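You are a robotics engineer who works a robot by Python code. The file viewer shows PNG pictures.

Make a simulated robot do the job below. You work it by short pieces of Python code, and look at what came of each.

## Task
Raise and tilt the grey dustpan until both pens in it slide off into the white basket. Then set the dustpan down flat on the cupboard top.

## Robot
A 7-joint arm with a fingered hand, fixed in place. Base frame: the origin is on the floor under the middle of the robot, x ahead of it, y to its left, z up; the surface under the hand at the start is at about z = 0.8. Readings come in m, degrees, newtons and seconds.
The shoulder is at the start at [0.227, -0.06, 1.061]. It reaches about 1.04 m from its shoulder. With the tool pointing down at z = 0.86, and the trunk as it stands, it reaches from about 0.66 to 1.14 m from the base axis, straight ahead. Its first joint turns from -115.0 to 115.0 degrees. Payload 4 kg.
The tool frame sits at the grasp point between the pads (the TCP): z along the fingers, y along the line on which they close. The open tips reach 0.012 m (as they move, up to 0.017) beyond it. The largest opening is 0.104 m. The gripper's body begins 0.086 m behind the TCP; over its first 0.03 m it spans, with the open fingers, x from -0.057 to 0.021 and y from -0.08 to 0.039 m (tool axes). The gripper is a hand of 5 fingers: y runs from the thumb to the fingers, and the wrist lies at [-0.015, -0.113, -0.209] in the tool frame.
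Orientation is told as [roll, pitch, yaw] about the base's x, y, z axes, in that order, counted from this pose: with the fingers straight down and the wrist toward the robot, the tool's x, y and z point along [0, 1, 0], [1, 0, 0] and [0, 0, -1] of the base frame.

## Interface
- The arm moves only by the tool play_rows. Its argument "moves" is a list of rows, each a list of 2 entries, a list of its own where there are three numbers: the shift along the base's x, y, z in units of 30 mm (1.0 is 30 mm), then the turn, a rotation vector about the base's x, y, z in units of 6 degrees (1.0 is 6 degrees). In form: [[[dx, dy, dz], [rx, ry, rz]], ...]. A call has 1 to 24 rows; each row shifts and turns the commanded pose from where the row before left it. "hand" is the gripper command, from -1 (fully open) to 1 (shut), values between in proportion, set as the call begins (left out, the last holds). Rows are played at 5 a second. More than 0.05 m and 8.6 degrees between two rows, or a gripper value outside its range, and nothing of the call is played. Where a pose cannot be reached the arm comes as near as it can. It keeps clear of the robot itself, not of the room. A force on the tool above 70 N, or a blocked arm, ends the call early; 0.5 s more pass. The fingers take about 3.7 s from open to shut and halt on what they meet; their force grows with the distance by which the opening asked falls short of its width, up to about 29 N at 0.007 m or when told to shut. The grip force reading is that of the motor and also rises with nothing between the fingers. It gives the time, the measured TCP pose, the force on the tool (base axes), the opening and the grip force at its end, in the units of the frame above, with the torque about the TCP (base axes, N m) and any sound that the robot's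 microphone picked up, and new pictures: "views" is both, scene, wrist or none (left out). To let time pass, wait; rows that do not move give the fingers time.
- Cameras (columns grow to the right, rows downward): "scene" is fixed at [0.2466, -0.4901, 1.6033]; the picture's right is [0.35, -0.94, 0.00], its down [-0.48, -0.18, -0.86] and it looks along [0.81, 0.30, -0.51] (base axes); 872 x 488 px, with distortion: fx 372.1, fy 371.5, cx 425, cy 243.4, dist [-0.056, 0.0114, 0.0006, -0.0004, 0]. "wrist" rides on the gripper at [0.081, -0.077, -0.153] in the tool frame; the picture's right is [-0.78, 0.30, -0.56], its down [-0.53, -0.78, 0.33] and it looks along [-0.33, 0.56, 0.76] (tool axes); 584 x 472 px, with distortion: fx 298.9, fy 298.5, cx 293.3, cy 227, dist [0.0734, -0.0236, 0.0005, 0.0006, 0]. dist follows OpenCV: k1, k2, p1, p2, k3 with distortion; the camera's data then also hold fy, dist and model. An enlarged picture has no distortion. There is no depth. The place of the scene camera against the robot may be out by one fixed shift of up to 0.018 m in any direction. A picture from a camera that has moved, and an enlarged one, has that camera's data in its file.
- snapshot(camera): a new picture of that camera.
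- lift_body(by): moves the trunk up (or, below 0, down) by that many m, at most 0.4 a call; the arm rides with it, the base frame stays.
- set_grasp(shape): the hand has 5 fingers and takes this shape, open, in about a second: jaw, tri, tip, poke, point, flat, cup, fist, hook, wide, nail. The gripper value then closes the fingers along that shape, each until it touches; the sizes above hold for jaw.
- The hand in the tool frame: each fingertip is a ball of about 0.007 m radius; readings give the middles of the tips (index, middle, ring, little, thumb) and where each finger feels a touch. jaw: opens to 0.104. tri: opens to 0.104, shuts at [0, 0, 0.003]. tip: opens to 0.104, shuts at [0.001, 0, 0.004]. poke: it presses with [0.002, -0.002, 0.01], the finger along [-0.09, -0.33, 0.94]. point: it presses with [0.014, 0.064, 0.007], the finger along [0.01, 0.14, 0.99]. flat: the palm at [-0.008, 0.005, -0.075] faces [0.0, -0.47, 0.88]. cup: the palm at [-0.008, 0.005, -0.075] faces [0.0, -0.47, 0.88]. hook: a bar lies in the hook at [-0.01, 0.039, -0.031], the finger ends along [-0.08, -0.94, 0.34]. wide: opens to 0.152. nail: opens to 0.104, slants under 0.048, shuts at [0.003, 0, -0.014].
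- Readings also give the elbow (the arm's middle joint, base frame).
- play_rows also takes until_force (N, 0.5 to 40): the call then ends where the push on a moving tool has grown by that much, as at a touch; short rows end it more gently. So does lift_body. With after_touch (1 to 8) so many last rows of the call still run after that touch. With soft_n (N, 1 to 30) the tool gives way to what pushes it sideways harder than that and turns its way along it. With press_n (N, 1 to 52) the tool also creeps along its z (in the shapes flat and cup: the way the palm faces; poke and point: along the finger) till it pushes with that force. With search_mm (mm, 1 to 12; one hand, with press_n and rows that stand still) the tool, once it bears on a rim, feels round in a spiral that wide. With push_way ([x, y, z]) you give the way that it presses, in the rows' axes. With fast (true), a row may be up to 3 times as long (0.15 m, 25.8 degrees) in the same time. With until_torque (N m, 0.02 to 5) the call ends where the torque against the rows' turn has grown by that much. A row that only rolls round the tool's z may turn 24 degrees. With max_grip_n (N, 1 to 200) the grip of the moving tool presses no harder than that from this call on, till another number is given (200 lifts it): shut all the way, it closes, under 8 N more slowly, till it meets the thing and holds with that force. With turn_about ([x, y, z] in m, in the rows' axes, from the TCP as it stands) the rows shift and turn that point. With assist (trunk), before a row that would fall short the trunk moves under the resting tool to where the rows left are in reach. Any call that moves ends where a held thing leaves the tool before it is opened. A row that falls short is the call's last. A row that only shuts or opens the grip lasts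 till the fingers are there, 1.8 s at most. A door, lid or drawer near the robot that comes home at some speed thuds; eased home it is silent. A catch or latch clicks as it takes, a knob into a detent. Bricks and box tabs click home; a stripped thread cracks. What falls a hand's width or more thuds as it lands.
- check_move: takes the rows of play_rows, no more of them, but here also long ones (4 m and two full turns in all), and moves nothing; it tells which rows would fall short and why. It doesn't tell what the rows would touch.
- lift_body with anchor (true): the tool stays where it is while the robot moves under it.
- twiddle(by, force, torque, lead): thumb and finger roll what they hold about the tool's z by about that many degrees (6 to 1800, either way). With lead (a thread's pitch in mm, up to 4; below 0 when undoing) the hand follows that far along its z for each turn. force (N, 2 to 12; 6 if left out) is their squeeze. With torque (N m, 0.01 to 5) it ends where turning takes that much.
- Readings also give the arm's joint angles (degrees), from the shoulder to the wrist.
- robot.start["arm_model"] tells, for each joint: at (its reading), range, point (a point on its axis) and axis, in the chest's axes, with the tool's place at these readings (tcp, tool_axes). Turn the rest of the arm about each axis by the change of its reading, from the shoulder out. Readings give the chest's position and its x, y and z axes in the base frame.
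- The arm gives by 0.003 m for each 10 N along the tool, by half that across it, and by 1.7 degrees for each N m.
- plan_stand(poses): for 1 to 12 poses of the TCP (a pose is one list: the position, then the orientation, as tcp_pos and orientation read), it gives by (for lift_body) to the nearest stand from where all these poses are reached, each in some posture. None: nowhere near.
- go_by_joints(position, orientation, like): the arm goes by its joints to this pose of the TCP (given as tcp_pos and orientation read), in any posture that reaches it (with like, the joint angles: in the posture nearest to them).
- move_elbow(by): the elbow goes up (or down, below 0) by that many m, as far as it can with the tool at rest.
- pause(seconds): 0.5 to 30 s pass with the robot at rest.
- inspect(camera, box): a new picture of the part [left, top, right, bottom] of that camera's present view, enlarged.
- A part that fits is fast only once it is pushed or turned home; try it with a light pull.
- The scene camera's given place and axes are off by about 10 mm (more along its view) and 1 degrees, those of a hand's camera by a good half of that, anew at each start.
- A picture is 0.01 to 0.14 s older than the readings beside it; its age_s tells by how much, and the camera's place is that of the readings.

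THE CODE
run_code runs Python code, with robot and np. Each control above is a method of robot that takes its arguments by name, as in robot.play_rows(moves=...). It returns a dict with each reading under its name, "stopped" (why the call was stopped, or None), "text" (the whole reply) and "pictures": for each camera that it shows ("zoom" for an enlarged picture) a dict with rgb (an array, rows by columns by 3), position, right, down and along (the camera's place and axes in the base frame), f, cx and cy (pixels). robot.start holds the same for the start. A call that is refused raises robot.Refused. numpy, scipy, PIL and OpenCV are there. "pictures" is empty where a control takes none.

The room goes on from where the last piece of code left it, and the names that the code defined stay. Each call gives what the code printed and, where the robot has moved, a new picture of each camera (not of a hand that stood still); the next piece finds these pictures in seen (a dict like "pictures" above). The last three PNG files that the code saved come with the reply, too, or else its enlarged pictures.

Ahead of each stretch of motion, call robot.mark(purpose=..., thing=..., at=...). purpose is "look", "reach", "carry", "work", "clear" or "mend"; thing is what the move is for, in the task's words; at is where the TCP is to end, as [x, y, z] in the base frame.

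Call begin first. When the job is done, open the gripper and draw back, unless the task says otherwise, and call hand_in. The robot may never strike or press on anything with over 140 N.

Request:
begin()

```text
The code runs in /workdir/runs/start0.
clock: 0.0
tcp_pos: [0.7092, 0.2017, 1.1307]
orientation: [0.1, 0.1, 0.1]
ft_force: [-0.5, 0.1, -1.5]
wrist_torque: [-0.02, -0.01, 0.03]
opening: 0.1039
grip_force: 0.1
shape: jaw
fingertips: [[0.0062, 0.0576, 0.0033], [-0.0112, 0.0588, 0.0038], [-0.0281, 0.0583, 0.0004], [-0.0431, 0.057, -0.019], [0.0003, -0.0591, 0.0018]]
joint angles: [-89.0, 13.2, -63.5, 110.4, -10.4, 31.2, 36.9]
elbow: [0.2636, 0.0528, 1.4678]
trunk travel left (down, up): [-0.596, 0.314]
chest position: [0.2285, 0.0006, 1.0603]
chest axes: [[1.0, 0.0004, -0.0008], [-0.0004, 1.0, -0.0002], [0.0008, 0.0002, 1.0]]
at 0 s; pictures: scene, wrist
```

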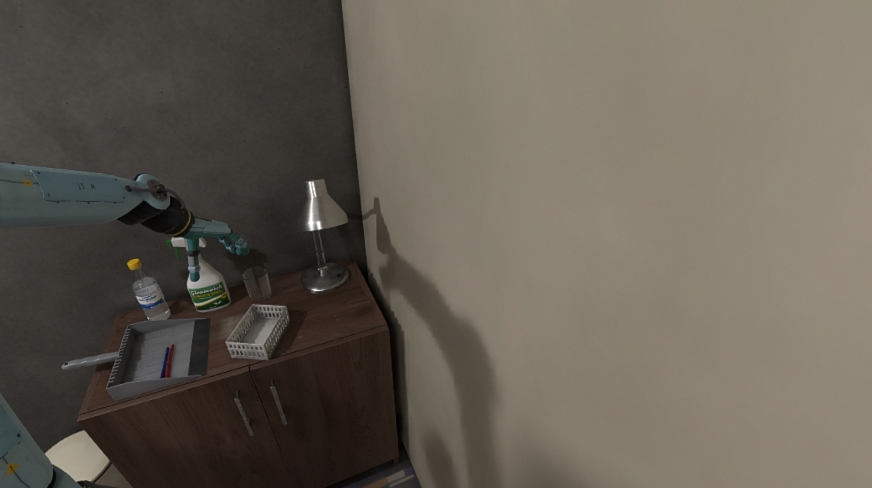

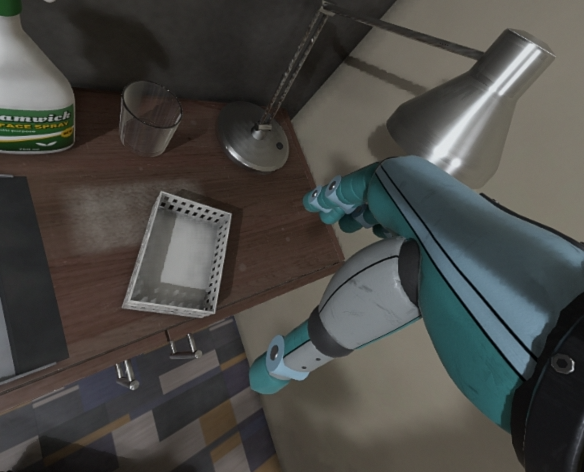

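```python
from PIL import Image
s=robot.start
print(s.keys())
print(s['arm_model'])
for k,p in s['pictures'].items():
    print(k,{a:b for a,b in p.items() if a!='rgb'})
z1=robot.inspect(camera='scene',box=[50,290,230,410])
z2=robot.inspect(camera='scene',box=[200,280,320,370])
z3=robot.inspect(camera='scene',box=[40,200,410,440])
for z in (z1,z2,z3):
    p=z['pictures']['zoom'];print(p['rgb'].shape,{a:b for a,b in p.items() if a!='rgb'})
```

```text
dict_keys(['stopped', 'text', 'clock', 'tcp_pos', 'orientation', 'ft_force', 'wrist_torque', 'opening', 'grip_force', 'shape', 'fingertips', 'joint angles', 'elbow', 'trunk travel left (down, up)', 'chest position', 'chest axes', 'pictures', 'arm_model'])
{'at': [-89.02, 13.25, -63.54, 110.36, -10.4, 31.18, 36.93], 'range': [[-112.0, 112.0], [-18.0, 155.0], [-147.0, 147.0], [2.0, 147.0], [-164.0, 164.0], [-115.0, 115.0], [-172.0, 172.0]], 'point': [[-0.0008, -0.0602, -0.0995], [-0.0008, -0.0602, 0.0005], [-0.0004, -0.0311, 0.1244], [0.0366, 0.0536, 0.4092], [0.151, 0.1056, 0.3922], [0.3671, 0.1855, 0.2813], [0.4092, 0.1857, 0.2254]], 'axis': [[0.0008, 0.0002, -1.0], [-0.9999, 0.0171, -0.0008], [0.0031, 0.2289, 0.9734], [-0.4305, 0.8789, -0.2053], [0.8451, 0.3126, -0.4336], [-0.4806, 0.7994, -0.3604], [0.6018, 0.0018, -0.7986]], 'slides': [False, False, False, False, False, False, False], 'tcp': [0.4806, 0.201, 0.0721], 'tool_axes': [[-0.001, 1.0, 0.0015], [1.0, 0.001, 0.0], [0.0, 0.0015, -1.0]]}
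scene {'position': array([ 0.2466, -0.4901,  1.6033]), 'right': array([ 0.3476, -0.9377,  0.    ]), 'down': array([-0.4807, -0.1782, -0.8586]), 'along': array([ 0.8051,  0.2984, -0.5126]), 'f': 372.1, 'cx': 425.0, 'cy': 243.4, 'fy': 371.5, 'dist': array([-0.056 ,  0.0114,  0.0006, -0.0004,  0.    ]), 'model': 'radial', 'age_s': 0.078}
wrist {'position': array([0.6333, 0.2823, 1.2835]), 'right': array([ 0.2997, -0.7754,  0.5558]), 'down': array([-0.7756, -0.5372, -0.3313]), 'along': array([ 0.5556, -0.3318, -0.7625]), 'f': 298.9, 'cx': 293.3, 'cy': 227.0, 'fy': 298.5, 'dist': array([ 0.0734, -0.0236,  0.0005,  0.0006,  0.    ]), 'model': 'radial', 'age_s': 0.057}
(487, 872, 3) {'position': array([ 0.2466, -0.4901,  1.6033]), 'right': array([ 0.3476, -0.9377,  0.    ]), 'down': array([-0.4807, -0.1782, -0.8586]), 'along': array([ 0.8051,  0.2984, -0.5126]), 'f': 1409.0, 'cx': 1560.6, 'cy': -179.5, 'age_s': 0.078}
(487, 872, 3) {'position': array([ 0.2466, -0.4901,  1.6033]), 'right': array([ 0.3476, -0.9377,  0.    ]), 'down': array([-0.4807, -0.1782, -0.8586]), 'along': array([ 0.8051,  0.2984, -0.5126]), 'f': 1947.1, 'cx': 1315.1, 'cy': -192.7, 'age_s': 0.078}
(487, 872, 3) {'position': array([ 0.2466, -0.4901,  1.6033]), 'right': array([ 0.3476, -0.9377,  0.    ]), 'down': array([-0.4807, -0.1782, -0.8586]), 'along': array([ 0.8051,  0.2984, -0.5126]), 'f': 712.3, 'cx': 841.0, 'cy': 88.0, 'age_s': 0.078}
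at 0 s; pictures: 002_zoom.png, 003_zoom.png, 004_zoom.png
```

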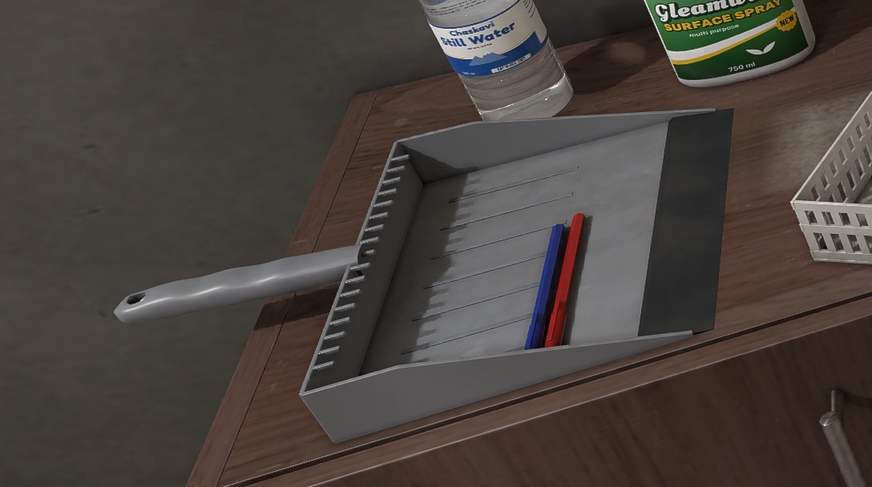

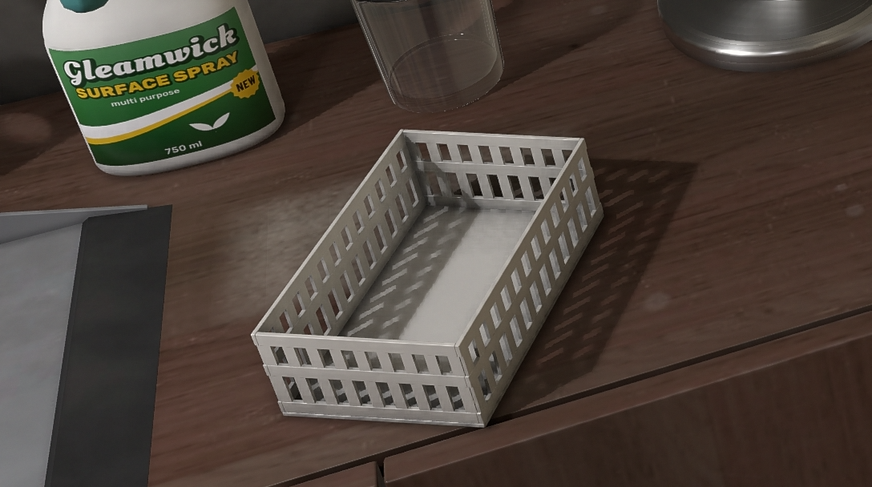

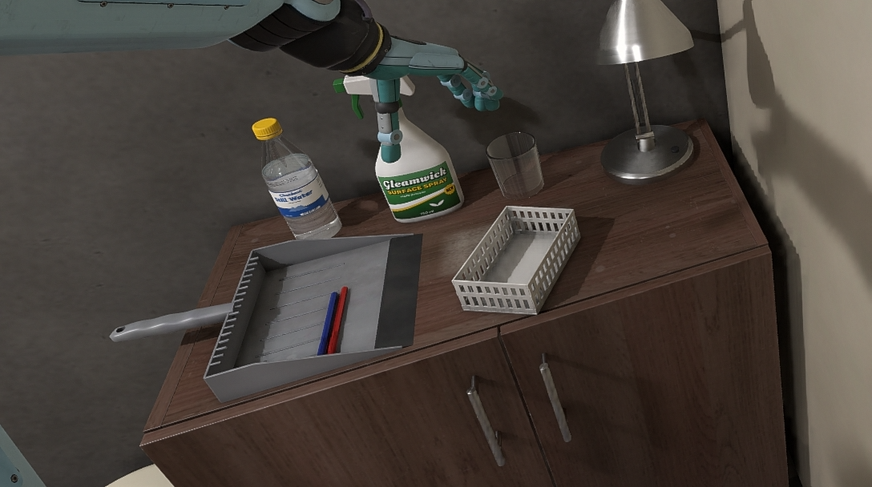

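```python
import cv2
Z1,Z2,Z3=[z['pictures']['zoom'] for z in (z1,z2,z3)]
def ray(p,u,v):
    if 'dist' in p and p.get('dist') is not None:
        K=np.array([[p['f'],0,p['cx']],[0,p.get('fy',p['f']),p['cy']],[0,0,1]])
        x,y=cv2.undistortPoints(np.array([[[u,v]]],float),K,np.array(p['dist'],float))[0,0]
    else:
        x=(u-p['cx'])/p['f'];y=(v-p['cy'])/p['f']
    d=np.array(p['along'])+x*np.array(p['right'])+y*np.array(p['down'])
    return np.array(p['position']),d/np.linalg.norm(d)
def onz(p,u,v,z):
    o,d=ray(p,u,v);return o+d*(z-o[2])/d[2]
def tri(*obs):
    A=np.zeros((3,3));b=np.zeros(3);rs=[ray(*o) for o in obs]
    for o,d in rs:
        M=np.eye(3)-np.outer(d,d);A+=M;b+=M@o
    X=np.linalg.solve(A,b)
    return X,[round(float(np.linalg.norm(np.cross(X-o,d))),4) for o,d in rs]
def proj(p,X):
    q=np.array(X)-p['position'];x=q@p['right']/(q@p['along']);y=q@p['down']/(q@p['along'])
    if p.get('dist') is not None:
        k1,k2,p1,p2,k3=p['dist'];r=x*x+y*y;c=1+k1*r+k2*r*r+k3*r**3
        x,y=x*c+2*p1*x*y+p2*(r+2*x*x),y*c+p1*(r+2*y*y)+2*p2*x*y
    return np.array([p['cx']+p['f']*x,p['cy']+p.get('fy',p['f'])*y])
np.set_printoptions(precision=4,suppress=True)
W1=robot.inspect(camera='wrist',box=[100,170,260,330])['pictures']['zoom']
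W2=robot.inspect(camera='wrist',box=[0,150,260,410])['pictures']['zoom']
Z4=robot.inspect(camera='scene',box=[55,330,145,390])['pictures']['zoom']
for p in (W1,W2,Z4):print(p['rgb'].shape,p['f'],p['cx'],p['cy'])
```

```text
(475, 584, 3) 892.2 622.8 169.7
(475, 584, 3) 555.4 543.3 142.5
(487, 872, 3) 2785.4 2976.6 -669.3
at 0 s; pictures: 005_zoom.png, 006_zoom.png, 007_zoom.png
```

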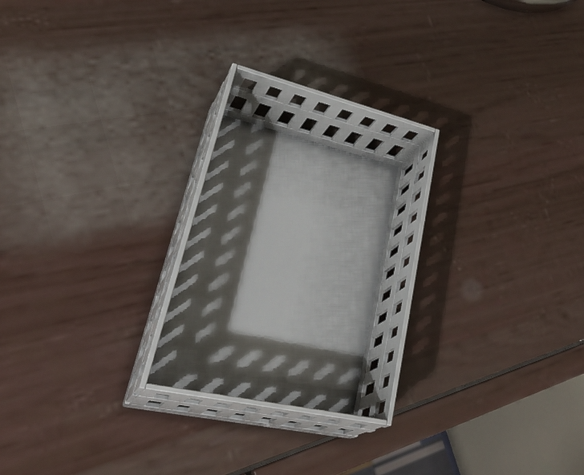

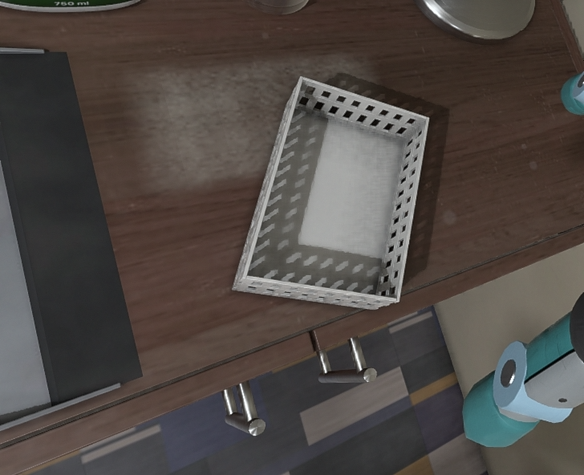

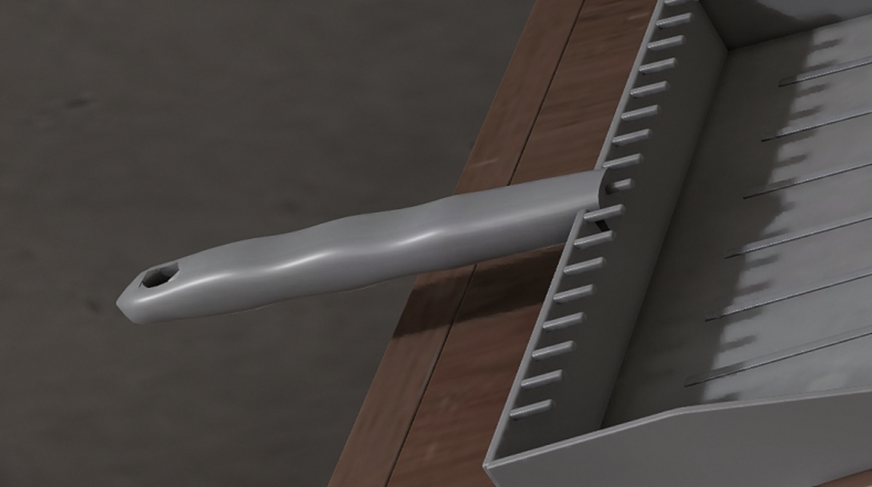

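```python
pts={'bFL':((402,130),(233,64)),'bFR':((584,139),(439,130)),'bNR':((460,346),(391,425)),'bNL':((251,334),(139,389)),'bNLbot':((283,414),(123,405))}
for k,(a,b) in pts.items(): print(k,*tri((Z2,*a),(W1,*b)))
print('lipfar',*tri((Z1,734,109),(W2,67,52)))
print('lipnear',*tri((Z1,714,329),(W2,142,376)))
print('wallfar tip',*tri((Z1,716,109),(W2,45,50)))
print('wallnear tip',*tri((Z1,692,332),(W2,120,384)))
print('door gap',*tri((Z2,381,463),(W2,311,332)))
for z in (0.79,0.8,0.81):
  print('z',z)
  for k,a in {'lipfar':(734,109),'lipnear':(714,329),'backnear bot':(335,443),'backfar inner':(424,183),'blueA':(559,226),'blueB':(531,350),'redA':(580,215),'redB':(552,347),'cup FL corner':(354,94)}.items(): print(k,onz(Z1,*a,z))
  print('W lip',onz(W2,67,52,z),onz(W2,142,376,z))
  print('front edge',onz(Z3,141,437,z),onz(Z3,768,245,z),onz(Z3,706,119,z))
```

```text
bFL [0.8706 0.3106 0.8614] [0.0107, 0.0107]
bFR [0.9033 0.2068 0.86  ] [0.0092, 0.0092]
bNR [0.7481 0.1602 0.8656] [0.0084, 0.0084]
bNL [0.7149 0.2629 0.8699] [0.0092, 0.0092]
bNLbot [0.7158 0.2628 0.8119] [0.0088, 0.0088]
lipfar [0.8133 0.446  0.8116] [0.0112, 0.0112]
lipnear [0.6453 0.2795 0.8135] [0.0082, 0.0082]
wallfar tip [0.8047 0.4538 0.8169] [0.0111, 0.0111]
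wallnear tip [0.6367 0.2876 0.8174] [0.0078, 0.0078]
door gap [0.7124 0.1965 0.8055] [0.0082, 0.0082]
z 0.79
lipfar [0.8406 0.4692 0.79  ]
lipnear [0.6647 0.2985 0.79  ]
backnear bot [0.5114 0.4539 0.79  ]
backfar inner [0.6913 0.6286 0.79  ]
blueA [0.6959 0.4881 0.79  ]
blueB [0.6073 0.4024 0.79  ]
redA [0.7095 0.4832 0.79  ]
redB [0.6142 0.3911 0.79  ]
cup FL corner [0.7424 0.7872 0.79  ]
W lip [0.8103 0.4575 0.79  ] [0.6382 0.2833 0.79  ]
front edge [0.4453 0.4969 0.79  ] [ 1.0155 -0.0785  0.79  ] [1.3088 0.2025 0.79  ]
z 0.8
lipfar [0.8333 0.4575 0.8   ]
lipnear [0.6595 0.2888 0.8   ]
backnear bot [0.5081 0.4423 0.8   ]
backfar inner [0.6858 0.6149 0.8   ]
blueA [0.6903 0.476  0.8   ]
blueB [0.6029 0.3915 0.8   ]
redA [0.7038 0.4712 0.8   ]
redB [0.6096 0.3803 0.8   ]
cup FL corner [0.7363 0.7715 0.8   ]
W lip [0.8067 0.4539 0.8   ] [0.6381 0.2833 0.8   ]
front edge [0.4428 0.4848 0.8   ] [ 1.006  -0.0835  0.8   ] [1.2958 0.194  0.8   ]
z 0.81
lipfar [0.826  0.4457 0.81  ]
lipnear [0.6544 0.2791 0.81  ]
backnear bot [0.5049 0.4307 0.81  ]
backfar inner [0.6803 0.6011 0.81  ]
blueA [0.6848 0.464  0.81  ]
blueB [0.5984 0.3805 0.81  ]
redA [0.6981 0.4592 0.81  ]
redB [0.6051 0.3695 0.81  ]
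cup FL corner [0.7302 0.7558 0.81  ]
W lip [0.8031 0.4504 0.81  ] [0.638  0.2832 0.81  ]
front edge [0.4404 0.4726 0.81  ] [ 0.9966 -0.0886  0.81  ] [1.2827 0.1855 0.81  ]
at 0 s; pictures: none, as the robot has not moved
```

```python
from scipy.spatial.transform import Rotation as Rot
from PIL import ImageDraw
R0=np.array([[0,1,0],[1,0,0],[0,0,-1]],float).T
def Rof(o): return Rot.from_euler('xyz',o,degrees=True).as_matrix()@R0
def oof(R): return Rot.from_matrix(R@R0.T).as_euler('xyz',degrees=True)
def tipsW(r): return np.array(r['tcp_pos'])+np.array(r['fingertips'])@Rof(r['orientation']).T
def draw(p,pts,name,lines=(),gain=1.0,scale=1):
    im=Image.fromarray(np.clip(p['rgb'].astype(float)*gain,0,255).astype(np.uint8))
    if scale!=1: im=im.resize((im.width*scale,im.height*scale),Image.LANCZOS)
    d=ImageDraw.Draw(im)
    for X in pts:
        u,v=proj(p,X)*scale;d.ellipse([u-3,v-3,u+3,v+3],outline=(255,0,0))
    for L in lines:
        d.line([tuple(proj(p,X)*scale) for X in L],fill=(255,255,0))
    im.save(name)
H1=robot.inspect(camera='scene',box=[150,200,270,290])['pictures']['zoom']
H2=robot.inspect(camera='wrist',box=[230,140,500,410])['pictures']['zoom']
T=tipsW(s)
palm=np.array(s['tcp_pos'])+Rof(s['orientation'])@np.array([-0.008,0.005,-0.075])
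bar=np.array(s['tcp_pos'])+Rof(s['orientation'])@np.array([-0.01,0.039,-0.031])
draw(H1,list(T)+[palm,bar],'h1.png',gain=1.5);draw(H2,list(T)+[palm,bar],'h2.png',gain=1.3,scale=2)
print([proj(H1,x) for x in T]);print([proj(H2,x)*2 for x in T])
```

```text
[array([527.2394, 312.4021]), array([560.1543, 319.4357]), array([587.2548, 320.9084]), array([600.5751, 291.5477]), array([306.6861, 462.617 ])]
[array([390.5208, 251.0108]), array([453.5573, 293.644 ]), array([522.0425, 333.0446]), array([639.8338, 347.118 ]), array([208.5607, 876.147 ])]
at 0 s; pictures: h1.png, h2.png
```

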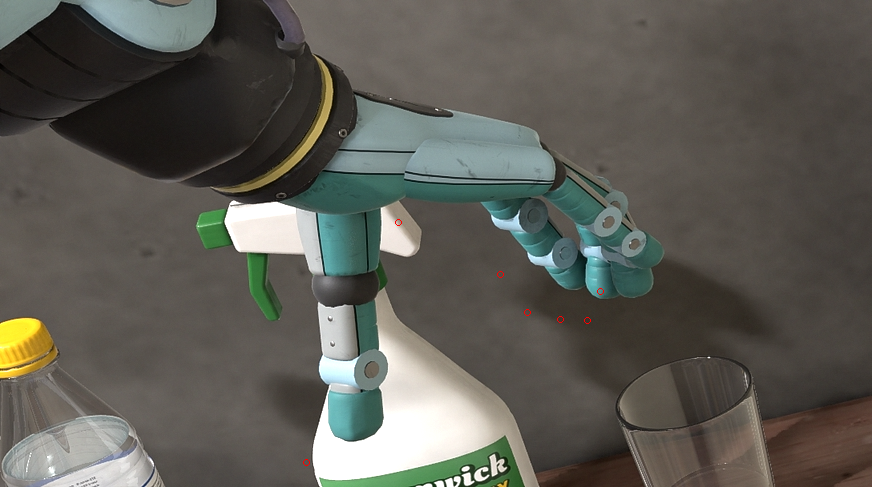

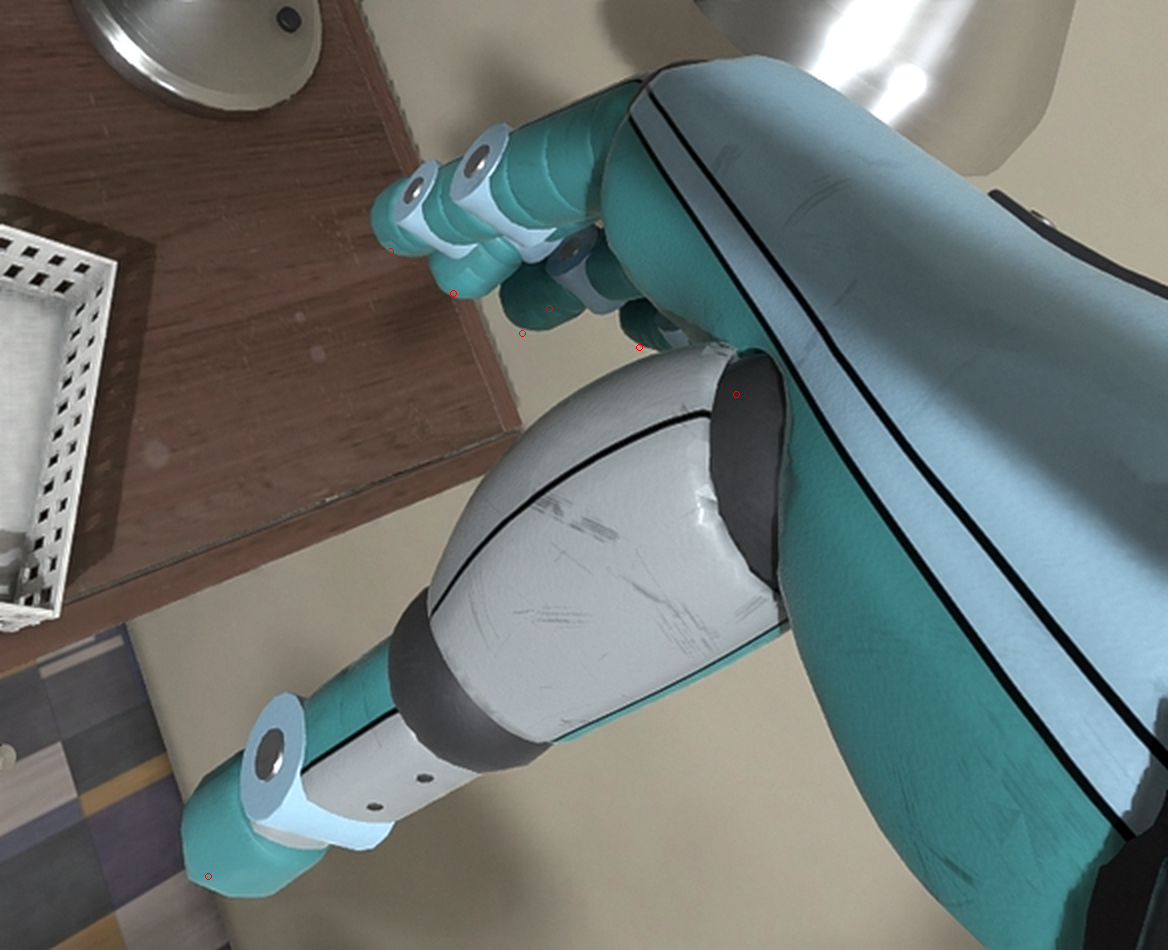

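```python
from scipy.optimize import least_squares
def adj_scene(p,x):
    q=dict(p);R=Rot.from_rotvec(x[3:6]).as_matrix()
    q['position']=p['position']+x[:3]
    for k in('right','down','along'):q[k]=R@p[k]
    return q
def adj_wrist(p,x):
    C=np.array([p['right'],p['down'],p['along']]).T
    q=dict(p);q['position']=p['position']+C@x[:3]
    C2=C@Rot.from_rotvec(x[3:6]).as_matrix()
    q['right'],q['down'],q['along']=C2.T
    return q
S0=s['pictures']['scene'];W0=s['pictures']['wrist']
known=[('s',H1,uv,X) for uv,X in zip([(569,276),(602,283),(633,283),(648,254),(355,422)],T)]+[('w',H2,(uv[0]/2,uv[1]/2),X) for uv,X in zip([(402,226),(462,268),(532,302),(648,322),(232,848)],T)]
obs={'bFL':[('s',Z2,(402,130)),('w',W1,(233,64))],'bFR':[('s',Z2,(584,139)),('w',W1,(439,130))],'bNR':[('s',Z2,(460,346)),('w',W1,(391,425))],'bNL':[('s',Z2,(251,334)),('w',W1,(139,389))],
'bNLbot':[('s',Z2,(283,414)),('w',W1,(123,405))],'lipfar':[('s',Z1,(734,109)),('w',W2,(67,52))],'lipnear':[('s',Z1,(714,329)),('w',W2,(142,376))],
'wf':[('s',Z1,(716,109)),('w',W2,(45,50))],'wn':[('s',Z1,(692,332)),('w',W2,(120,384))],'gap':[('s',Z2,(381,463)),('w',W2,(311,332))],
'cornerNR':[('s',Z3,(768,245)),('w',H2,(521/2,429/2))],'lampbtn':[('s',Z3,(675,149)),('w',H2,(289/2,19/2))]}
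def bundle(obs,known,samez):
    names=list(obs);X0=np.array([tri(*[(p,*uv) for c,p,uv in obs[n]])[0] for n in names])
    def res(x):
        cs,cw=x[:6],x[6:12];P=dict(zip(names,x[12:].reshape(-1,3)))
        A=lambda c,p:adj_scene(p,cs) if c=='s' else adj_wrist(p,cw)
        r=list(cs[:3]/0.013)+list(cs[3:]/0.012)+list(cw[:3]/0.004)+list(cw[3:]/0.007)
        for c,p,uv,X in known: r+=list((proj(A(c,p),X)-uv)/4)
        for n in names:
            for c,p,uv in obs[n]: r+=list((proj(A(c,p),P[n])-uv)/1.5)
        for g in samez:
            zz=np.array([P[n][2] for n in g]);r+=list((zz-zz.mean())/0.001)
        return np.array(r)
    o=least_squares(res,np.r_[np.zeros(12),X0.ravel()])
    return o.x[:6],o.x[6:12],dict(zip(names,o.x[12:].reshape(-1,3))),o
samez=[['bFL','bFR','bNR','bNL'],['bNLbot','lipfar','lipnear','cornerNR'],['wf','wn']]
cs,cw,P,o=bundle(obs,known,samez)
print(cs,cw,o.cost,np.round(o.fun,1))
for k,v in P.items():print(k,v)
SA=lambda p:adj_scene(p,cs)
WA=lambda p:adj_wrist(p,cw)
def onplane(p,u,v,X,n):
    o,d=ray(p,u,v);return o+d*((np.array(X)-o)@n)/(d@n)
Rt=Rof(s['orientation']);t0=np.array(s['tcp_pos'])
for k,(uv,x) in {'litMCP':((555,170),-0.052),'litPIP':((608,221),-0.051),'litDIP':((634,243),-0.05),'idxPIP':((533,215),0.001),'idxDIP':((566,252),0.0),'thIP':((370,370),-0.01),'thMCP':((345,288),0),'palm edge a':((410,196),-0.05),'palm edge b':((545,197),-0.05)}.items():
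    print(k,Rt.T@(onplane(SA(H1),*uv,t0+Rt[:,0]*x,Rt[:,0])-t0))
for k,(uv,x) in {'idxPIP':((477,162),0.018),'idxDIP':((413,190),0.015),'idxMCP':((640,140),0.022),'thIP':((269,755),0.01)}.items():
    print('w',k,Rt.T@(onplane(WA(H2),uv[0]/2,uv[1]/2,t0+Rt[:,0]*x,Rt[:,0])-t0))
```

```text
[-0.0058  0.0091 -0.0115 -0.0026  0.0009  0.0133] [-0.0024  0.0036 -0.0004 -0.005   0.0009  0.0069] 5.733296959804902 [-0.4  0.7 -0.9 -0.2  0.1  1.1 -0.6  0.9 -0.1 -0.7  0.1  1.   0.6 -0.1
  0.6 -0.1 -0.4  0.3 -0.7  0.1 -0.3 -0.4 -0.2  0.2  0.2  0.3  0.   0.9
  0.3 -0.  -0.4 -0.5 -0.5  0.1  0.5 -0.2  0.1  0.  -0.1  0.   0.1  0.
 -0.1 -0.  -0.1  0.3  0.1 -0.2  0.5  0.3 -0.4 -0.1 -0.2 -0.4  0.1  0.2
 -0.2 -0.1  0.1  0.1  0.2 -0.1 -0.1  0.1  0.3 -0.1 -0.3  0.2  0.1 -0.1
 -0.2  0.1 -0.2 -0.1  0.2  0.1 -0.1  0.4  0.2 -0.2 -0.3  0.1  0.1  0.2
  0.5 -0.2 -0.1 -0.1 -0.   0. ]
bFL [0.8533 0.3116 0.8628]
bFR [0.8844 0.2092 0.8632]
bNR [0.7347 0.1637 0.8632]
bNL [0.7029 0.2666 0.8633]
bNLbot [0.7039 0.2667 0.8049]
lipfar [0.8013 0.4509 0.8042]
lipnear [0.6337 0.2839 0.8042]
wf [0.7938 0.4601 0.8071]
wn [0.6253 0.2924 0.8071]
gap [0.6998 0.2    0.8011]
cornerNR [ 0.9779 -0.0749  0.8043]
lampbtn [1.1181 0.1806 0.8268]
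litMCP [-0.052   0.0198 -0.0817]
litPIP [-0.051   0.0375 -0.0482]
litDIP [-0.05    0.0475 -0.0317]
idxPIP [ 0.001   0.0445 -0.0363]
idxDIP [ 0.      0.0536 -0.0127]
thIP [-0.01   -0.0523 -0.0208]
thMCP [-0.     -0.0436 -0.0515]
palm edge a [-0.05   -0.04   -0.1012]
palm edge b [-0.05    0.0135 -0.0723]
w idxPIP [ 0.018   0.0405 -0.0394]
w idxDIP [ 0.015   0.0511 -0.0144]
w idxMCP [ 0.022   0.0148 -0.0814]
w thIP [ 0.01   -0.0505 -0.0194]
at 0 s; pictures: none, as the robot has not moved
```

```python
zt=0.804
L0=(P['lipfar']+P['lipnear'])/2;L0[2]=zt
w=P['lipfar']-P['lipnear'];w[2]=0;print('width',np.linalg.norm(w));w/=np.linalg.norm(w)
b=np.array([-w[1],w[0],0]);up=np.array([0,0,1.])
print(L0,w,b,np.degrees(np.arctan2(w[1],w[0])))
Rp=np.array([w,b,up]).T
pan=lambda X:Rp.T@(X-L0)
A1,A4=SA(Z1),SA(Z4)
print('backnear bot',pan(onz(A1,335,443,zt)),'backfar inner',pan(onz(A1,424,183,zt+0.002)))
for k,uv,sw in [('near top corner',(300,395),-0.119),('near knee',(393,367),-0.119),('far top corner',(396,141),0.119),('far knee',(472,122),0.119)]:
    print(k,pan(onplane(A1,*uv,L0+w*sw,w)))
for k,uv in [('root c',(603,200)),('root top',(603,170)),('tip',(117,303)),('hole',(160,275)),('m1',(520,216)),('m2',(440,235)),('m3',(340,253)),('m4',(250,272)),('m5',(190,287))]:
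    X=onplane(A4,*uv,L0,w);print(k,pan(X),X)
for k,a in {'blueA':(559,226),'blueB':(531,350),'redA':(580,215),'redB':(552,347)}.items(): print(k,pan(onz(A1,*a,zt+0.008)))
A3=SA(Z3)
for k,a in {'NL':(141,434),'FL':(232,224),'NR':(768,245),'FR':(706,119),'bottle':(317,230),'spray':(428,208),'glass':(522,186),'lamp':(648,160)}.items(): X=onz(A3,*a,zt);print(k,pan(X),X)
for k in ('bFL','bFR','bNR','bNL'):print(k,pan(P[k]))
Z5=robot.inspect(camera='scene',box=[140,335,200,385])['pictures']['zoom']
Z6=robot.inspect(camera='scene',box=[58,345,125,375])['pictures']['zoom']
```

```text
width 0.2366282284407947
[0.7175 0.3674 0.804 ] [0.7084 0.7058 0.    ] [-0.7058  0.7084  0.    ] 44.893794100590156
backnear bot [-0.1202  0.2107  0.    ] backfar inner [0.1184 0.2092 0.002 ]
near top corner [-0.119   0.2118  0.0454]
near knee [-0.119   0.1643  0.0467]
far top corner [0.119  0.2117 0.0454]
far knee [0.119  0.1638 0.0463]
root c [-0.      0.2097  0.0399] [0.5695 0.516  0.8439]
root top [0.     0.2052 0.0525] [0.5727 0.5128 0.8565]
tip [0.     0.3369 0.0492] [0.4797 0.6061 0.8532]
hole [-0.      0.3231  0.056 ] [0.4895 0.5963 0.86  ]
m1 [0.     0.2322 0.0422] [0.5537 0.5319 0.8462]
m2 [0.     0.254  0.0429] [0.5383 0.5473 0.8469]
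m3 [0.     0.2798 0.0462] [0.5201 0.5656 0.8502]
m4 [-0.      0.303   0.0479] [0.5037 0.5821 0.8519]
m5 [0.     0.3186 0.0481] [0.4927 0.5931 0.8521]
blueA [0.0204 0.1063 0.008 ]
blueB [-0.0969  0.1067  0.008 ]
redA [0.0265 0.0939 0.008 ]
redB [-0.0998  0.0944  0.008 ]
NL [-0.1324  0.2862  0.    ] [0.4217 0.4767 0.804 ]
FL [0.2683 0.2855 0.    ] [0.7061 0.7591 0.804 ]
NR [-0.128  -0.4975 -0.    ] [ 0.978  -0.0753  0.804 ]
FR [ 0.2632 -0.4997  0.    ] [1.2567 0.1992 0.804 ]
bottle [0.1963 0.1566 0.    ] [0.746  0.6169 0.804 ]
spray [ 0.1846 -0.0041  0.    ] [0.8512 0.4948 0.804 ]
glass [ 0.1839 -0.1513  0.    ] [0.9546 0.39   0.804 ]
lamp [ 0.1719 -0.3672  0.    ] [1.0985 0.2286 0.804 ]
bFL [ 0.0568 -0.1354  0.0588]
bFR [ 0.0065 -0.2298  0.0592]
bNR [-0.1316 -0.1564  0.0592]
bNL [-0.0815 -0.0611  0.0593]
at 0 s; pictures: 010_zoom.png, 011_zoom.png
```

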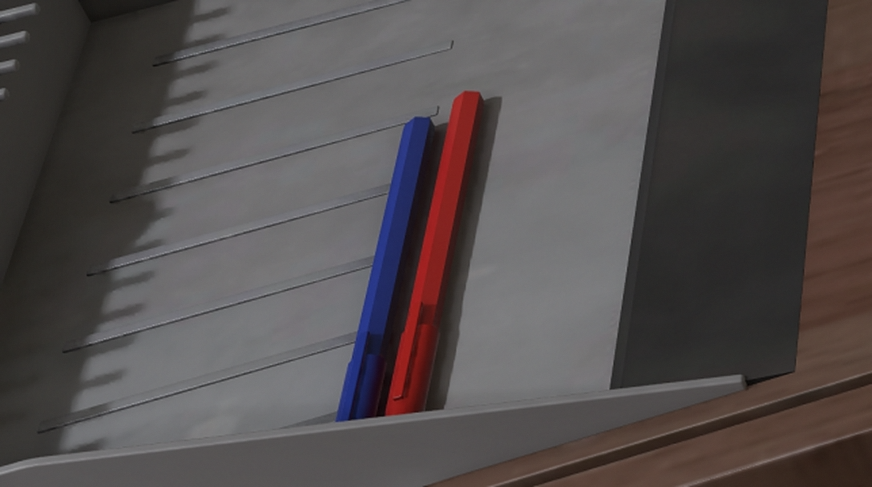

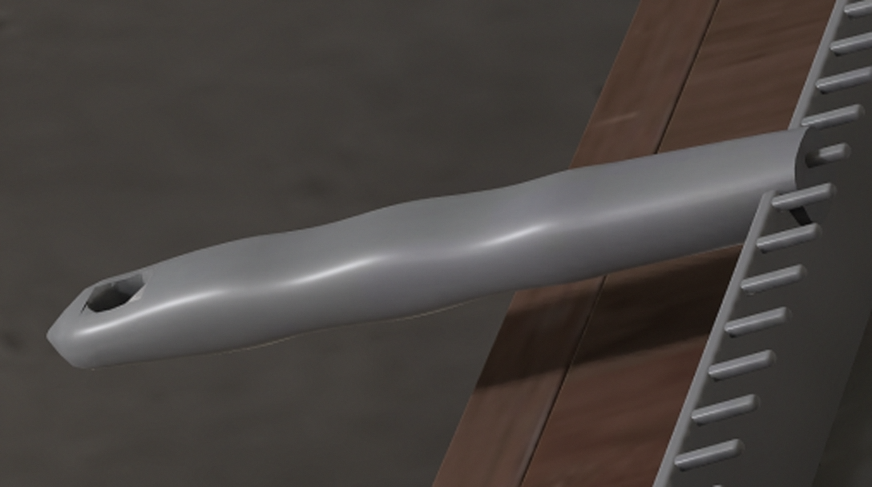

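```python
from scipy.spatial.transform import Slerp
world=lambda q:L0+Rp@np.array(q,float)
def rv(ax,deg): return Rot.from_rotvec(np.array(ax)/np.linalg.norm(ax)*np.radians(deg)).as_matrix()
def rows_of(poses,p0,R0_):
    rows=[];p,R=np.array(p0),R0_
    for q,Q in poses:
        rows.append([list(map(float,(q-p)/0.03)),list(map(float,np.degrees(Rot.from_matrix(Q@R.T).as_rotvec())/6))]);p,R=q,Q
    return rows
def pose(r): return np.array(r['tcp_pos']),Rof(r['orientation'])
def slerp(Ra,Rb,t): return Rot.from_rotvec(t*Rot.from_matrix(Rb@Ra.T).as_rotvec()).as_matrix()@Ra
ease=lambda t:0.5-0.5*np.cos(np.pi*t)
def bez(C,t):
    C=[np.array(c,float) for c in C]
    while len(C)>1:C=[a*(1-t)+c*t for a,c in zip(C[:-1],C[1:])]
    return C[0]
def path(C,Ra,Rb,n): return [(bez(C,ease(i/n)),slerp(Ra,Rb,ease(i/n))) for i in range(1,n+1)]
Rdown=np.array([b,w,-up]).T
Rg=rv(w,20)@Rdown
print('tool x',Rg[:,0],oof(Rg))
pg=world([0,0.268,0.046])
ppre=pg+up*0.075
piv=world([-0.046,0,0])
def panpose(pv,tilt,dy,pg=pg,Rg=Rg):
    M=rv(up,-dy)@rv(w,tilt);return world(pv)+M@(pg-piv),M@Rg
poses=[(ppre,Rg),(pg,Rg),panpose([-0.046,0,0.08],0,0),panpose([-0.037,-0.128,0.07],10,0),panpose([-0.037,-0.128,0.066],25,5),panpose([-0.037,-0.128,0.066],40,5),panpose([-0.037,-0.128,0.066],55,5)]
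for q,Q in poses:print(q,oof(Q))
print(robot.check_move(moves=rows_of(poses,*pose(s)))['text'])
def wcam(p,R):
    q=dict(W0);ps,Rs=pose(s);M=R@Rs.T
    q['position']=p+M@(W0['position']-ps)
    for k in('right','down','along'):q[k]=M@W0[k]
    return q
keys={'htip':[0,0.337,0.05],'hroot':[0,0.21,0.04],'penN':[-0.115,0.1,0.008],'penF':[0.025,0.1,0.008],'spraybase':[0.16,0,0],'spraytop':[0.18,0,0.27],'glass':[0.18,-0.15,0.1]}
Rs=pose(s)[1]
C=[t0,world([-0.05,0.17,0.30]),pg+up*0.17,pg]
for t in (0.3,0.4,0.5,0.6,0.7,0.85):
    p=bez(C,t);R=slerp(Rs,Rg,min(1,t/0.8));c=wcam(p,R)
    print(t,pan(p),{k:tuple(proj(c,world(v)).astype(int).tolist()) for k,v in keys.items()})
```

```text
tool x [-0.6632  0.6657  0.342 ] [20.      0.     44.8938]
[0.5284 0.5573 0.925 ] [20.      0.     44.8938]
[0.5284 0.5573 0.85  ] [20.      0.     44.8938]
[0.5284 0.5573 0.93  ] [20.      0.     44.8938]
[0.6336 0.4644 0.9658] [30.      0.     44.8938]
[0.6736 0.4516 1.025 ] [45.      0.     39.8938]
[0.7042 0.415  1.0775] [60.      0.     39.8938]
[0.7425 0.3692 1.1159] [75.      0.     39.8938]
every row is in reach
fingertips at the last pose, as now bent (base frame): [[0.783, 0.409, 1.123], [0.786, 0.407, 1.106], [0.792, 0.401, 1.091], [0.804, 0.383, 1.081], [0.695, 0.332, 1.117]]
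0.3 [-0.0642  0.0946  0.2864] {'htip': (-60, 280), 'hroot': (105, 278), 'penN': (198, 371), 'penF': (199, 265), 'spraybase': (255, 193), 'spraytop': (337, 61), 'glass': (352, 167)}
0.4 [-0.0481  0.1437  0.2653] {'htip': (26, 277), 'hroot': (166, 285), 'penN': (245, 386), 'penF': (248, 277), 'spraybase': (302, 210), 'spraytop': (408, 83), 'glass': (403, 188)}
0.5 [-0.0341  0.1838  0.2401] {'htip': (86, 278), 'hroot': (213, 296), 'penN': (285, 410), 'penF': (290, 293), 'spraybase': (345, 227), 'spraytop': (480, 100), 'glass': (456, 209)}
0.6 [-0.0223  0.2155  0.2106] {'htip': (129, 280), 'hroot': (251, 308), 'penN': (321, 443), 'penF': (329, 312), 'spraybase': (387, 244), 'spraytop': (564, 111), 'glass': (515, 233)}
0.7 [-0.0128  0.2392  0.1766] {'htip': (159, 281), 'hroot': (283, 322), 'penN': (356, 487), 'penF': (366, 333), 'spraybase': (431, 263), 'spraytop': (672, 114), 'glass': (587, 259)}
0.85 [-0.0033  0.2611  0.1168] {'htip': (184, 272), 'hroot': (327, 334), 'penN': (417, 566), 'penF': (424, 359), 'spraybase': (499, 281), 'spraytop': (827, 98), 'glass': (712, 287)}
at 0 s; pictures: scene, wrist
```

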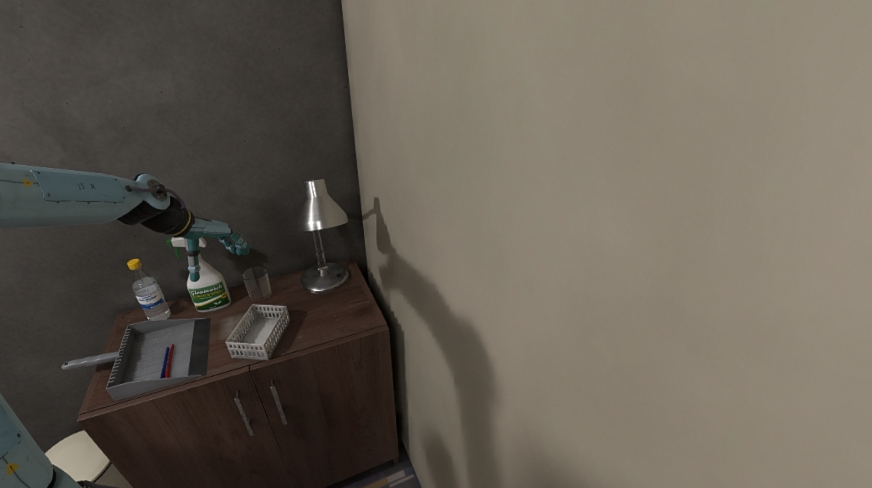

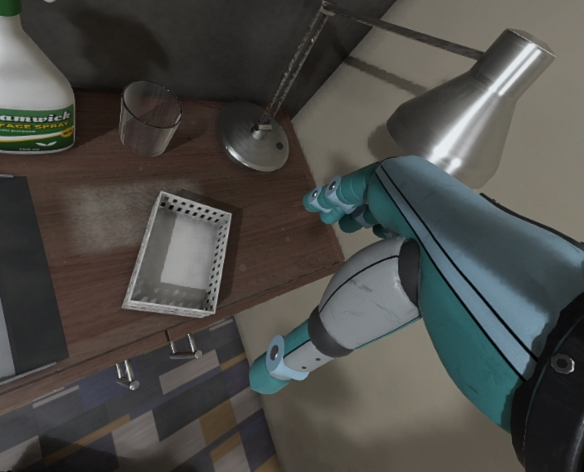

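```python
robot.mark(purpose='reach',thing='grey dustpan',at=pg.tolist())
pm=bez(C,0.385);Rm=slerp(Rs,Rg,0.385/0.8)
r1=robot.play_rows(moves=rows_of(path([t0,pm],Rs,Rm,11),t0,Rs),hand=-0.1,views='both')
print(r1['text'])
W3=r1['pictures']['wrist']
W4=robot.inspect(camera='wrist',box=[140,240,340,410])['pictures']['zoom']
W5=robot.inspect(camera='wrist',box=[0,200,200,360])['pictures']['zoom']
Z7=robot.inspect(camera='scene',box=[110,225,300,330])['pictures']['zoom']
```

```text
clock: 3.5
tcp_pos: [0.5844, 0.4294, 1.0752]
orientation: [9.8, 2.1, 21.8]
ft_force: [-1.2, 0.5, -0.5]
wrist_torque: [-0.01, 0.01, -0.03]
opening: 0.0569
grip_force: 0.0
shape: jaw
fingertips: [[0.0064, 0.0352, 0.0036], [-0.0109, 0.0356, 0.0041], [-0.0267, 0.0359, -0.0002], [-0.0436, 0.0379, -0.0117], [0.0003, -0.0355, 0.0027]]
joint angles: [-87.9, 19.3, -39.7, 108.0, 3.6, 22.2, 32.3]
elbow: [0.2564, 0.1068, 1.4514]
joints allow a turn about the tool's z of: [20.0, -220.0]
trunk travel left (down, up): [-0.596, 0.314]
chest position: [0.2284, 0.0008, 1.0603]
chest axes: [[1.0, 0.0, -0.0007], [0.0, 1.0, -0.0005], [0.0007, 0.0005, 1.0]]
at 4 s; pictures: scene, wrist, 015_zoom.png, 016_zoom.png, 017_zoom.png
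```

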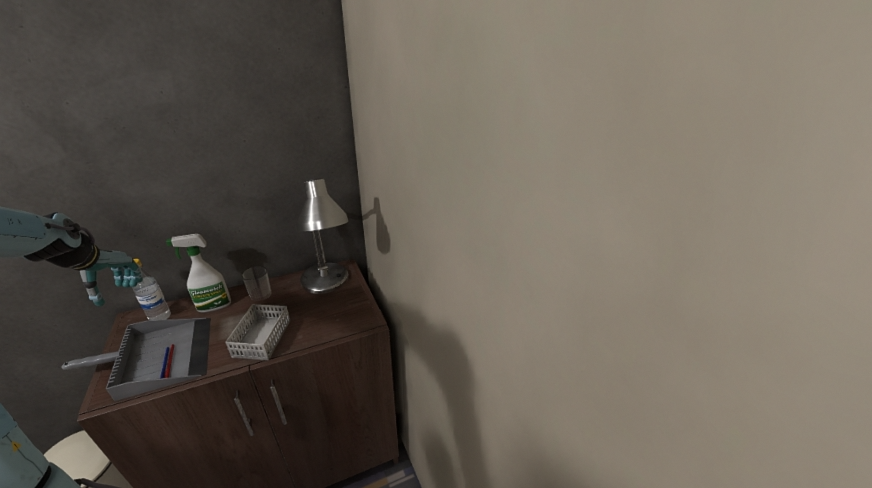

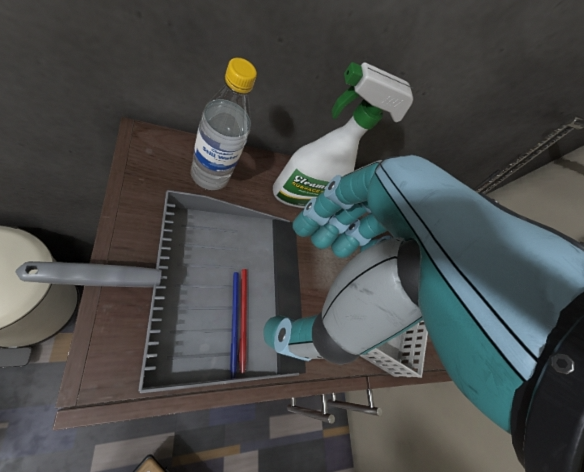

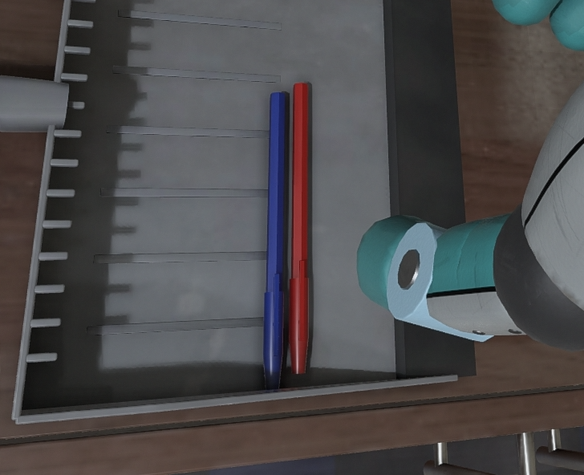

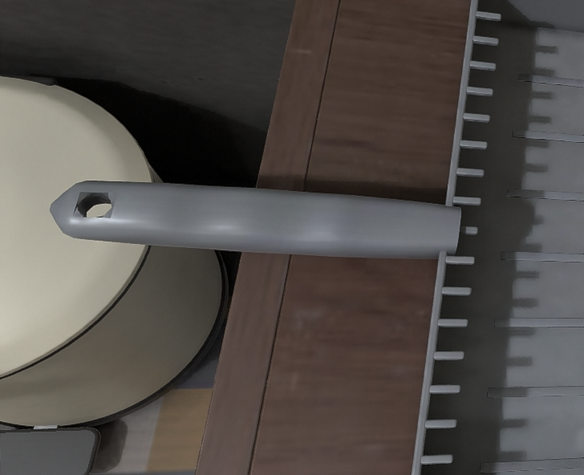

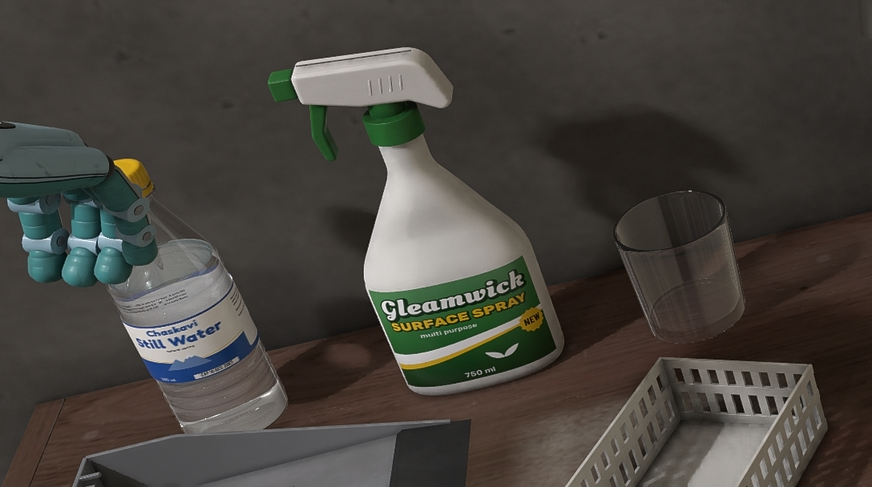

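```python
obs['htip']=[('s',Z4,(117,303)),('w',W5,(50,209))]
obs['hole']=[('s',Z4,(160,274)),('w',W5,(93,206))]
obs['ntc']=[('s',Z1,(300,395)),('w',W4,(13,418))]
obs['wn'].append(('w',W4,(457,378)))
obs['lipnear'].append(('w',W4,(476,376)))
obs['blueA']=[('s',Z1,(559,226)),('w',W4,(278,93))]
obs['redA']=[('s',Z1,(580,215)),('w',W4,(301,83))]
T1=tipsW(r1)
known2=known+[('s',Z7,uv,X) for uv,X in zip([(45,266),(80,268),(112,268),(140,250)],T1)]
cs,cw,P,o=bundle(obs,known2,samez)
print(cs,cw,o.cost,np.abs(o.fun).max())
L0=(P['lipfar']+P['lipnear'])/2;zt=L0[2]
w=P['lipfar']-P['lipnear'];w[2]=0;print('width',np.linalg.norm(w));w/=np.linalg.norm(w)
b=np.array([-w[1],w[0],0]);Rp=np.array([w,b,up]).T
print(L0,np.degrees(np.arctan2(w[1],w[0])))
for k,v in P.items():print(k,v,pan(v))
for k,uv in {'blueF':(278,93),'blueN':(272,390),'redF':(301,83),'redN':(298,374)}.items():print(k,pan(onz(WA(W4),*uv,zt+0.007)))
for u,va,vb in [(440,206,256),(380,198,257),(310,191,254),(240,187,251),(170,183,246),(100,181,240)]:
    z=zt+0.04+0.01*(440-u)/340
    a_,b_=pan(onz(WA(W5),u,va,z)),pan(onz(WA(W5),u,vb,z));print(u,(a_+b_)/2,a_[0]-b_[0])
A7=SA(Z7)
print('spray base front',[pan(onz(A7,*uv,zt+0.003)) for uv in [(415,393),(440,396),(490,388),(540,371),(562,356)]])
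print('spray base W0',[pan(onz(WA(W0),*uv,zt+0.003)) for uv in [(5,154),(50,154),(74,146)]])
X,e=tri((A7,280,85),(WA(W3),352,73));print('nozzle',pan(X),e)
X,e=tri((A7,450,95),(WA(W3),403,115));print('head back',pan(X),e)
X,e=tri((A7,670,221),(WA(W0),151,104));print('glass rim c',pan(X),e, pan(onz(A7,660,250,X[2])),pan(onz(A7,614,237,X[2])))
print('basket',np.linalg.norm(P['bFL']-P['bNL']),np.linalg.norm(P['bFL']-P['bFR']))
```

```text
[-0.014  -0.0053 -0.0043  0.0007  0.0024  0.0145] [-0.0015  0.0025 -0.0039 -0.0075 -0.0057  0.0104] 13.161431456211398 1.5362718528344033
width 0.2414928517062224
[0.7168 0.3735 0.7972] 44.85247753817608
bFL [0.8548 0.3156 0.8575] [ 0.057  -0.1384  0.0603]
bFR [0.8862 0.2111 0.8577] [ 0.0056 -0.2346  0.0605]
bNR [0.7339 0.1649 0.8576] [-0.1349 -0.16    0.0604]
bNL [0.7017 0.2699 0.8578] [-0.0837 -0.0628  0.0606]
bNLbot [0.7026 0.2704 0.7979] [-0.0828 -0.0631  0.0007]
lipfar [0.8024 0.4587 0.7972] [0.1207 0.     0.    ]
lipnear [0.6312 0.2883 0.7972] [-0.1207  0.     -0.    ]
wf [0.7947 0.468  0.8003] [0.1219 0.012  0.0031]
wn [0.6225 0.297  0.8002] [-0.1208  0.0122  0.003 ]
gap [0.6984 0.2023 0.7941] [-0.1338 -0.1084 -0.0031]
cornerNR [ 0.9804 -0.0776  0.7971] [-0.1313 -0.5057 -0.0001]
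lampbtn [1.1233 0.182  0.8203] [ 0.1531 -0.4225  0.0231]
htip [0.4742 0.6181 0.8473] [0.0006 0.3445 0.0501]
hole [0.4842 0.608  0.8546] [0.0005 0.3303 0.0574]
ntc [0.4788 0.4422 0.8425] [-0.1202  0.2165  0.0453]
blueA [0.6556 0.4663 0.8046] [0.0221 0.1089 0.0074]
redA [0.6689 0.4619 0.8044] [0.0284 0.0964 0.0072]
blueF [0.0223 0.1087 0.007 ]
blueN [-0.1192  0.1086  0.007 ]
redF [0.0285 0.0963 0.007 ]
redN [-0.1133  0.0964  0.007 ]
440 [0.0016 0.2182 0.04  ] 0.02115254984926109
380 [0.0015 0.2405 0.0418] 0.024297520470861693
310 [0.0017 0.2652 0.0438] 0.02517530257691052
240 [0.0013 0.2882 0.0459] 0.0248027982866856
170 [0.0013 0.3099 0.0479] 0.02370956723858447
100 [0.001  0.3303 0.05  ] 0.021566249766238235
spray base front [array([0.1656, 0.0389, 0.003 ]), array([0.1545, 0.0218, 0.003 ]), array([ 0.1495, -0.0114,  0.003 ]), array([ 0.1554, -0.0447,  0.003 ]), array([ 0.1676, -0.0595,  0.003 ])]
spray base W0 [array([0.153 , 0.0147, 0.003 ]), array([ 0.1522, -0.0298,  0.003 ]), array([ 0.1648, -0.059 ,  0.003 ])]
nozzle [0.1802 0.0455 0.2609] [0.0005, 0.0005]
head back [ 0.1745 -0.0475  0.2346] [0.0013, 0.0013]
glass rim c [ 0.1834 -0.1546  0.089 ] [0.0014, 0.0014] [ 0.1488 -0.1473  0.089 ] [ 0.1802 -0.1163  0.089 ]
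basket 0.15978486832901684 0.10904843269975201
at 4 s; pictures: none, as the robot has not moved
```

```python
Rdown=np.array([b,w,-up]).T
Rg=rv(w,22)@Rdown
pg=world([0.001,0.274,0.0465])
robot.mark(purpose='reach',thing='grey dustpan',at=pg.tolist())
ppre=pg+up*0.045
r2=robot.play_rows(moves=rows_of(path([pm,pg+up*0.15,ppre],Rm,Rg,11),pm,Rm),views='both')
print(r2['text']);print(ppre,oof(Rg))
W6=r2['pictures']['wrist']
W7=robot.inspect(camera='wrist',box=[170,200,400,400])['pictures']['zoom']
Z8=robot.inspect(camera='scene',box=[45,310,145,385])['pictures']['zoom']
T2=tipsW(r2)
draw(WA(W7),list(T2)+[P['htip'],P['hole'],pg],'a.png',scale=2,gain=1.3)
draw(SA(Z8),list(T2)+[P['htip'],P['hole'],pg],'b.png',gain=1.3)
print(proj(WA(W7),P['htip'])*2,proj(WA(W7),P['hole'])*2,[proj(SA(Z8),x) for x in T2])
```

```text
clock: 6.1
tcp_pos: [0.5242, 0.5671, 0.8907]
orientation: [22.0, -0.1, 44.7]
ft_force: [0.1, 0.4, 0.6]
wrist_torque: [-0.02, 0.01, -0.02]
opening: 0.0569
grip_force: 0.0
shape: jaw
fingertips: [[0.0064, 0.0352, 0.0036], [-0.0109, 0.0356, 0.0041], [-0.0267, 0.0359, -0.0002], [-0.0436, 0.0379, -0.0117], [0.0003, -0.0355, 0.0027]]
joint angles: [-47.8, 41.2, 16.4, 103.8, 9.0, -5.2, 9.7]
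elbow: [0.4259, 0.1759, 1.3561]
joints allow a turn about the tool's z of: [20.0, -210.0]
trunk travel left (down, up): [-0.596, 0.314]
chest position: [0.2286, 0.001, 1.0603]
chest axes: [[1.0, 0.0, -0.0009], [0.0, 1.0, -0.0007], [0.0009, 0.0007, 1.0]]
[0.5242 0.5684 0.8887] [22.      0.     44.8525]
[173.7526 308.0818] [260.0021 322.4063] [array([383.474 , 190.8451]), array([437.6497, 190.7895]), array([486.4607, 182.2797]), array([539.5944, 158.2993]), array([342.6146, 309.624 ])]
at 6 s; pictures: scene, wrist, a.png, b.png
```

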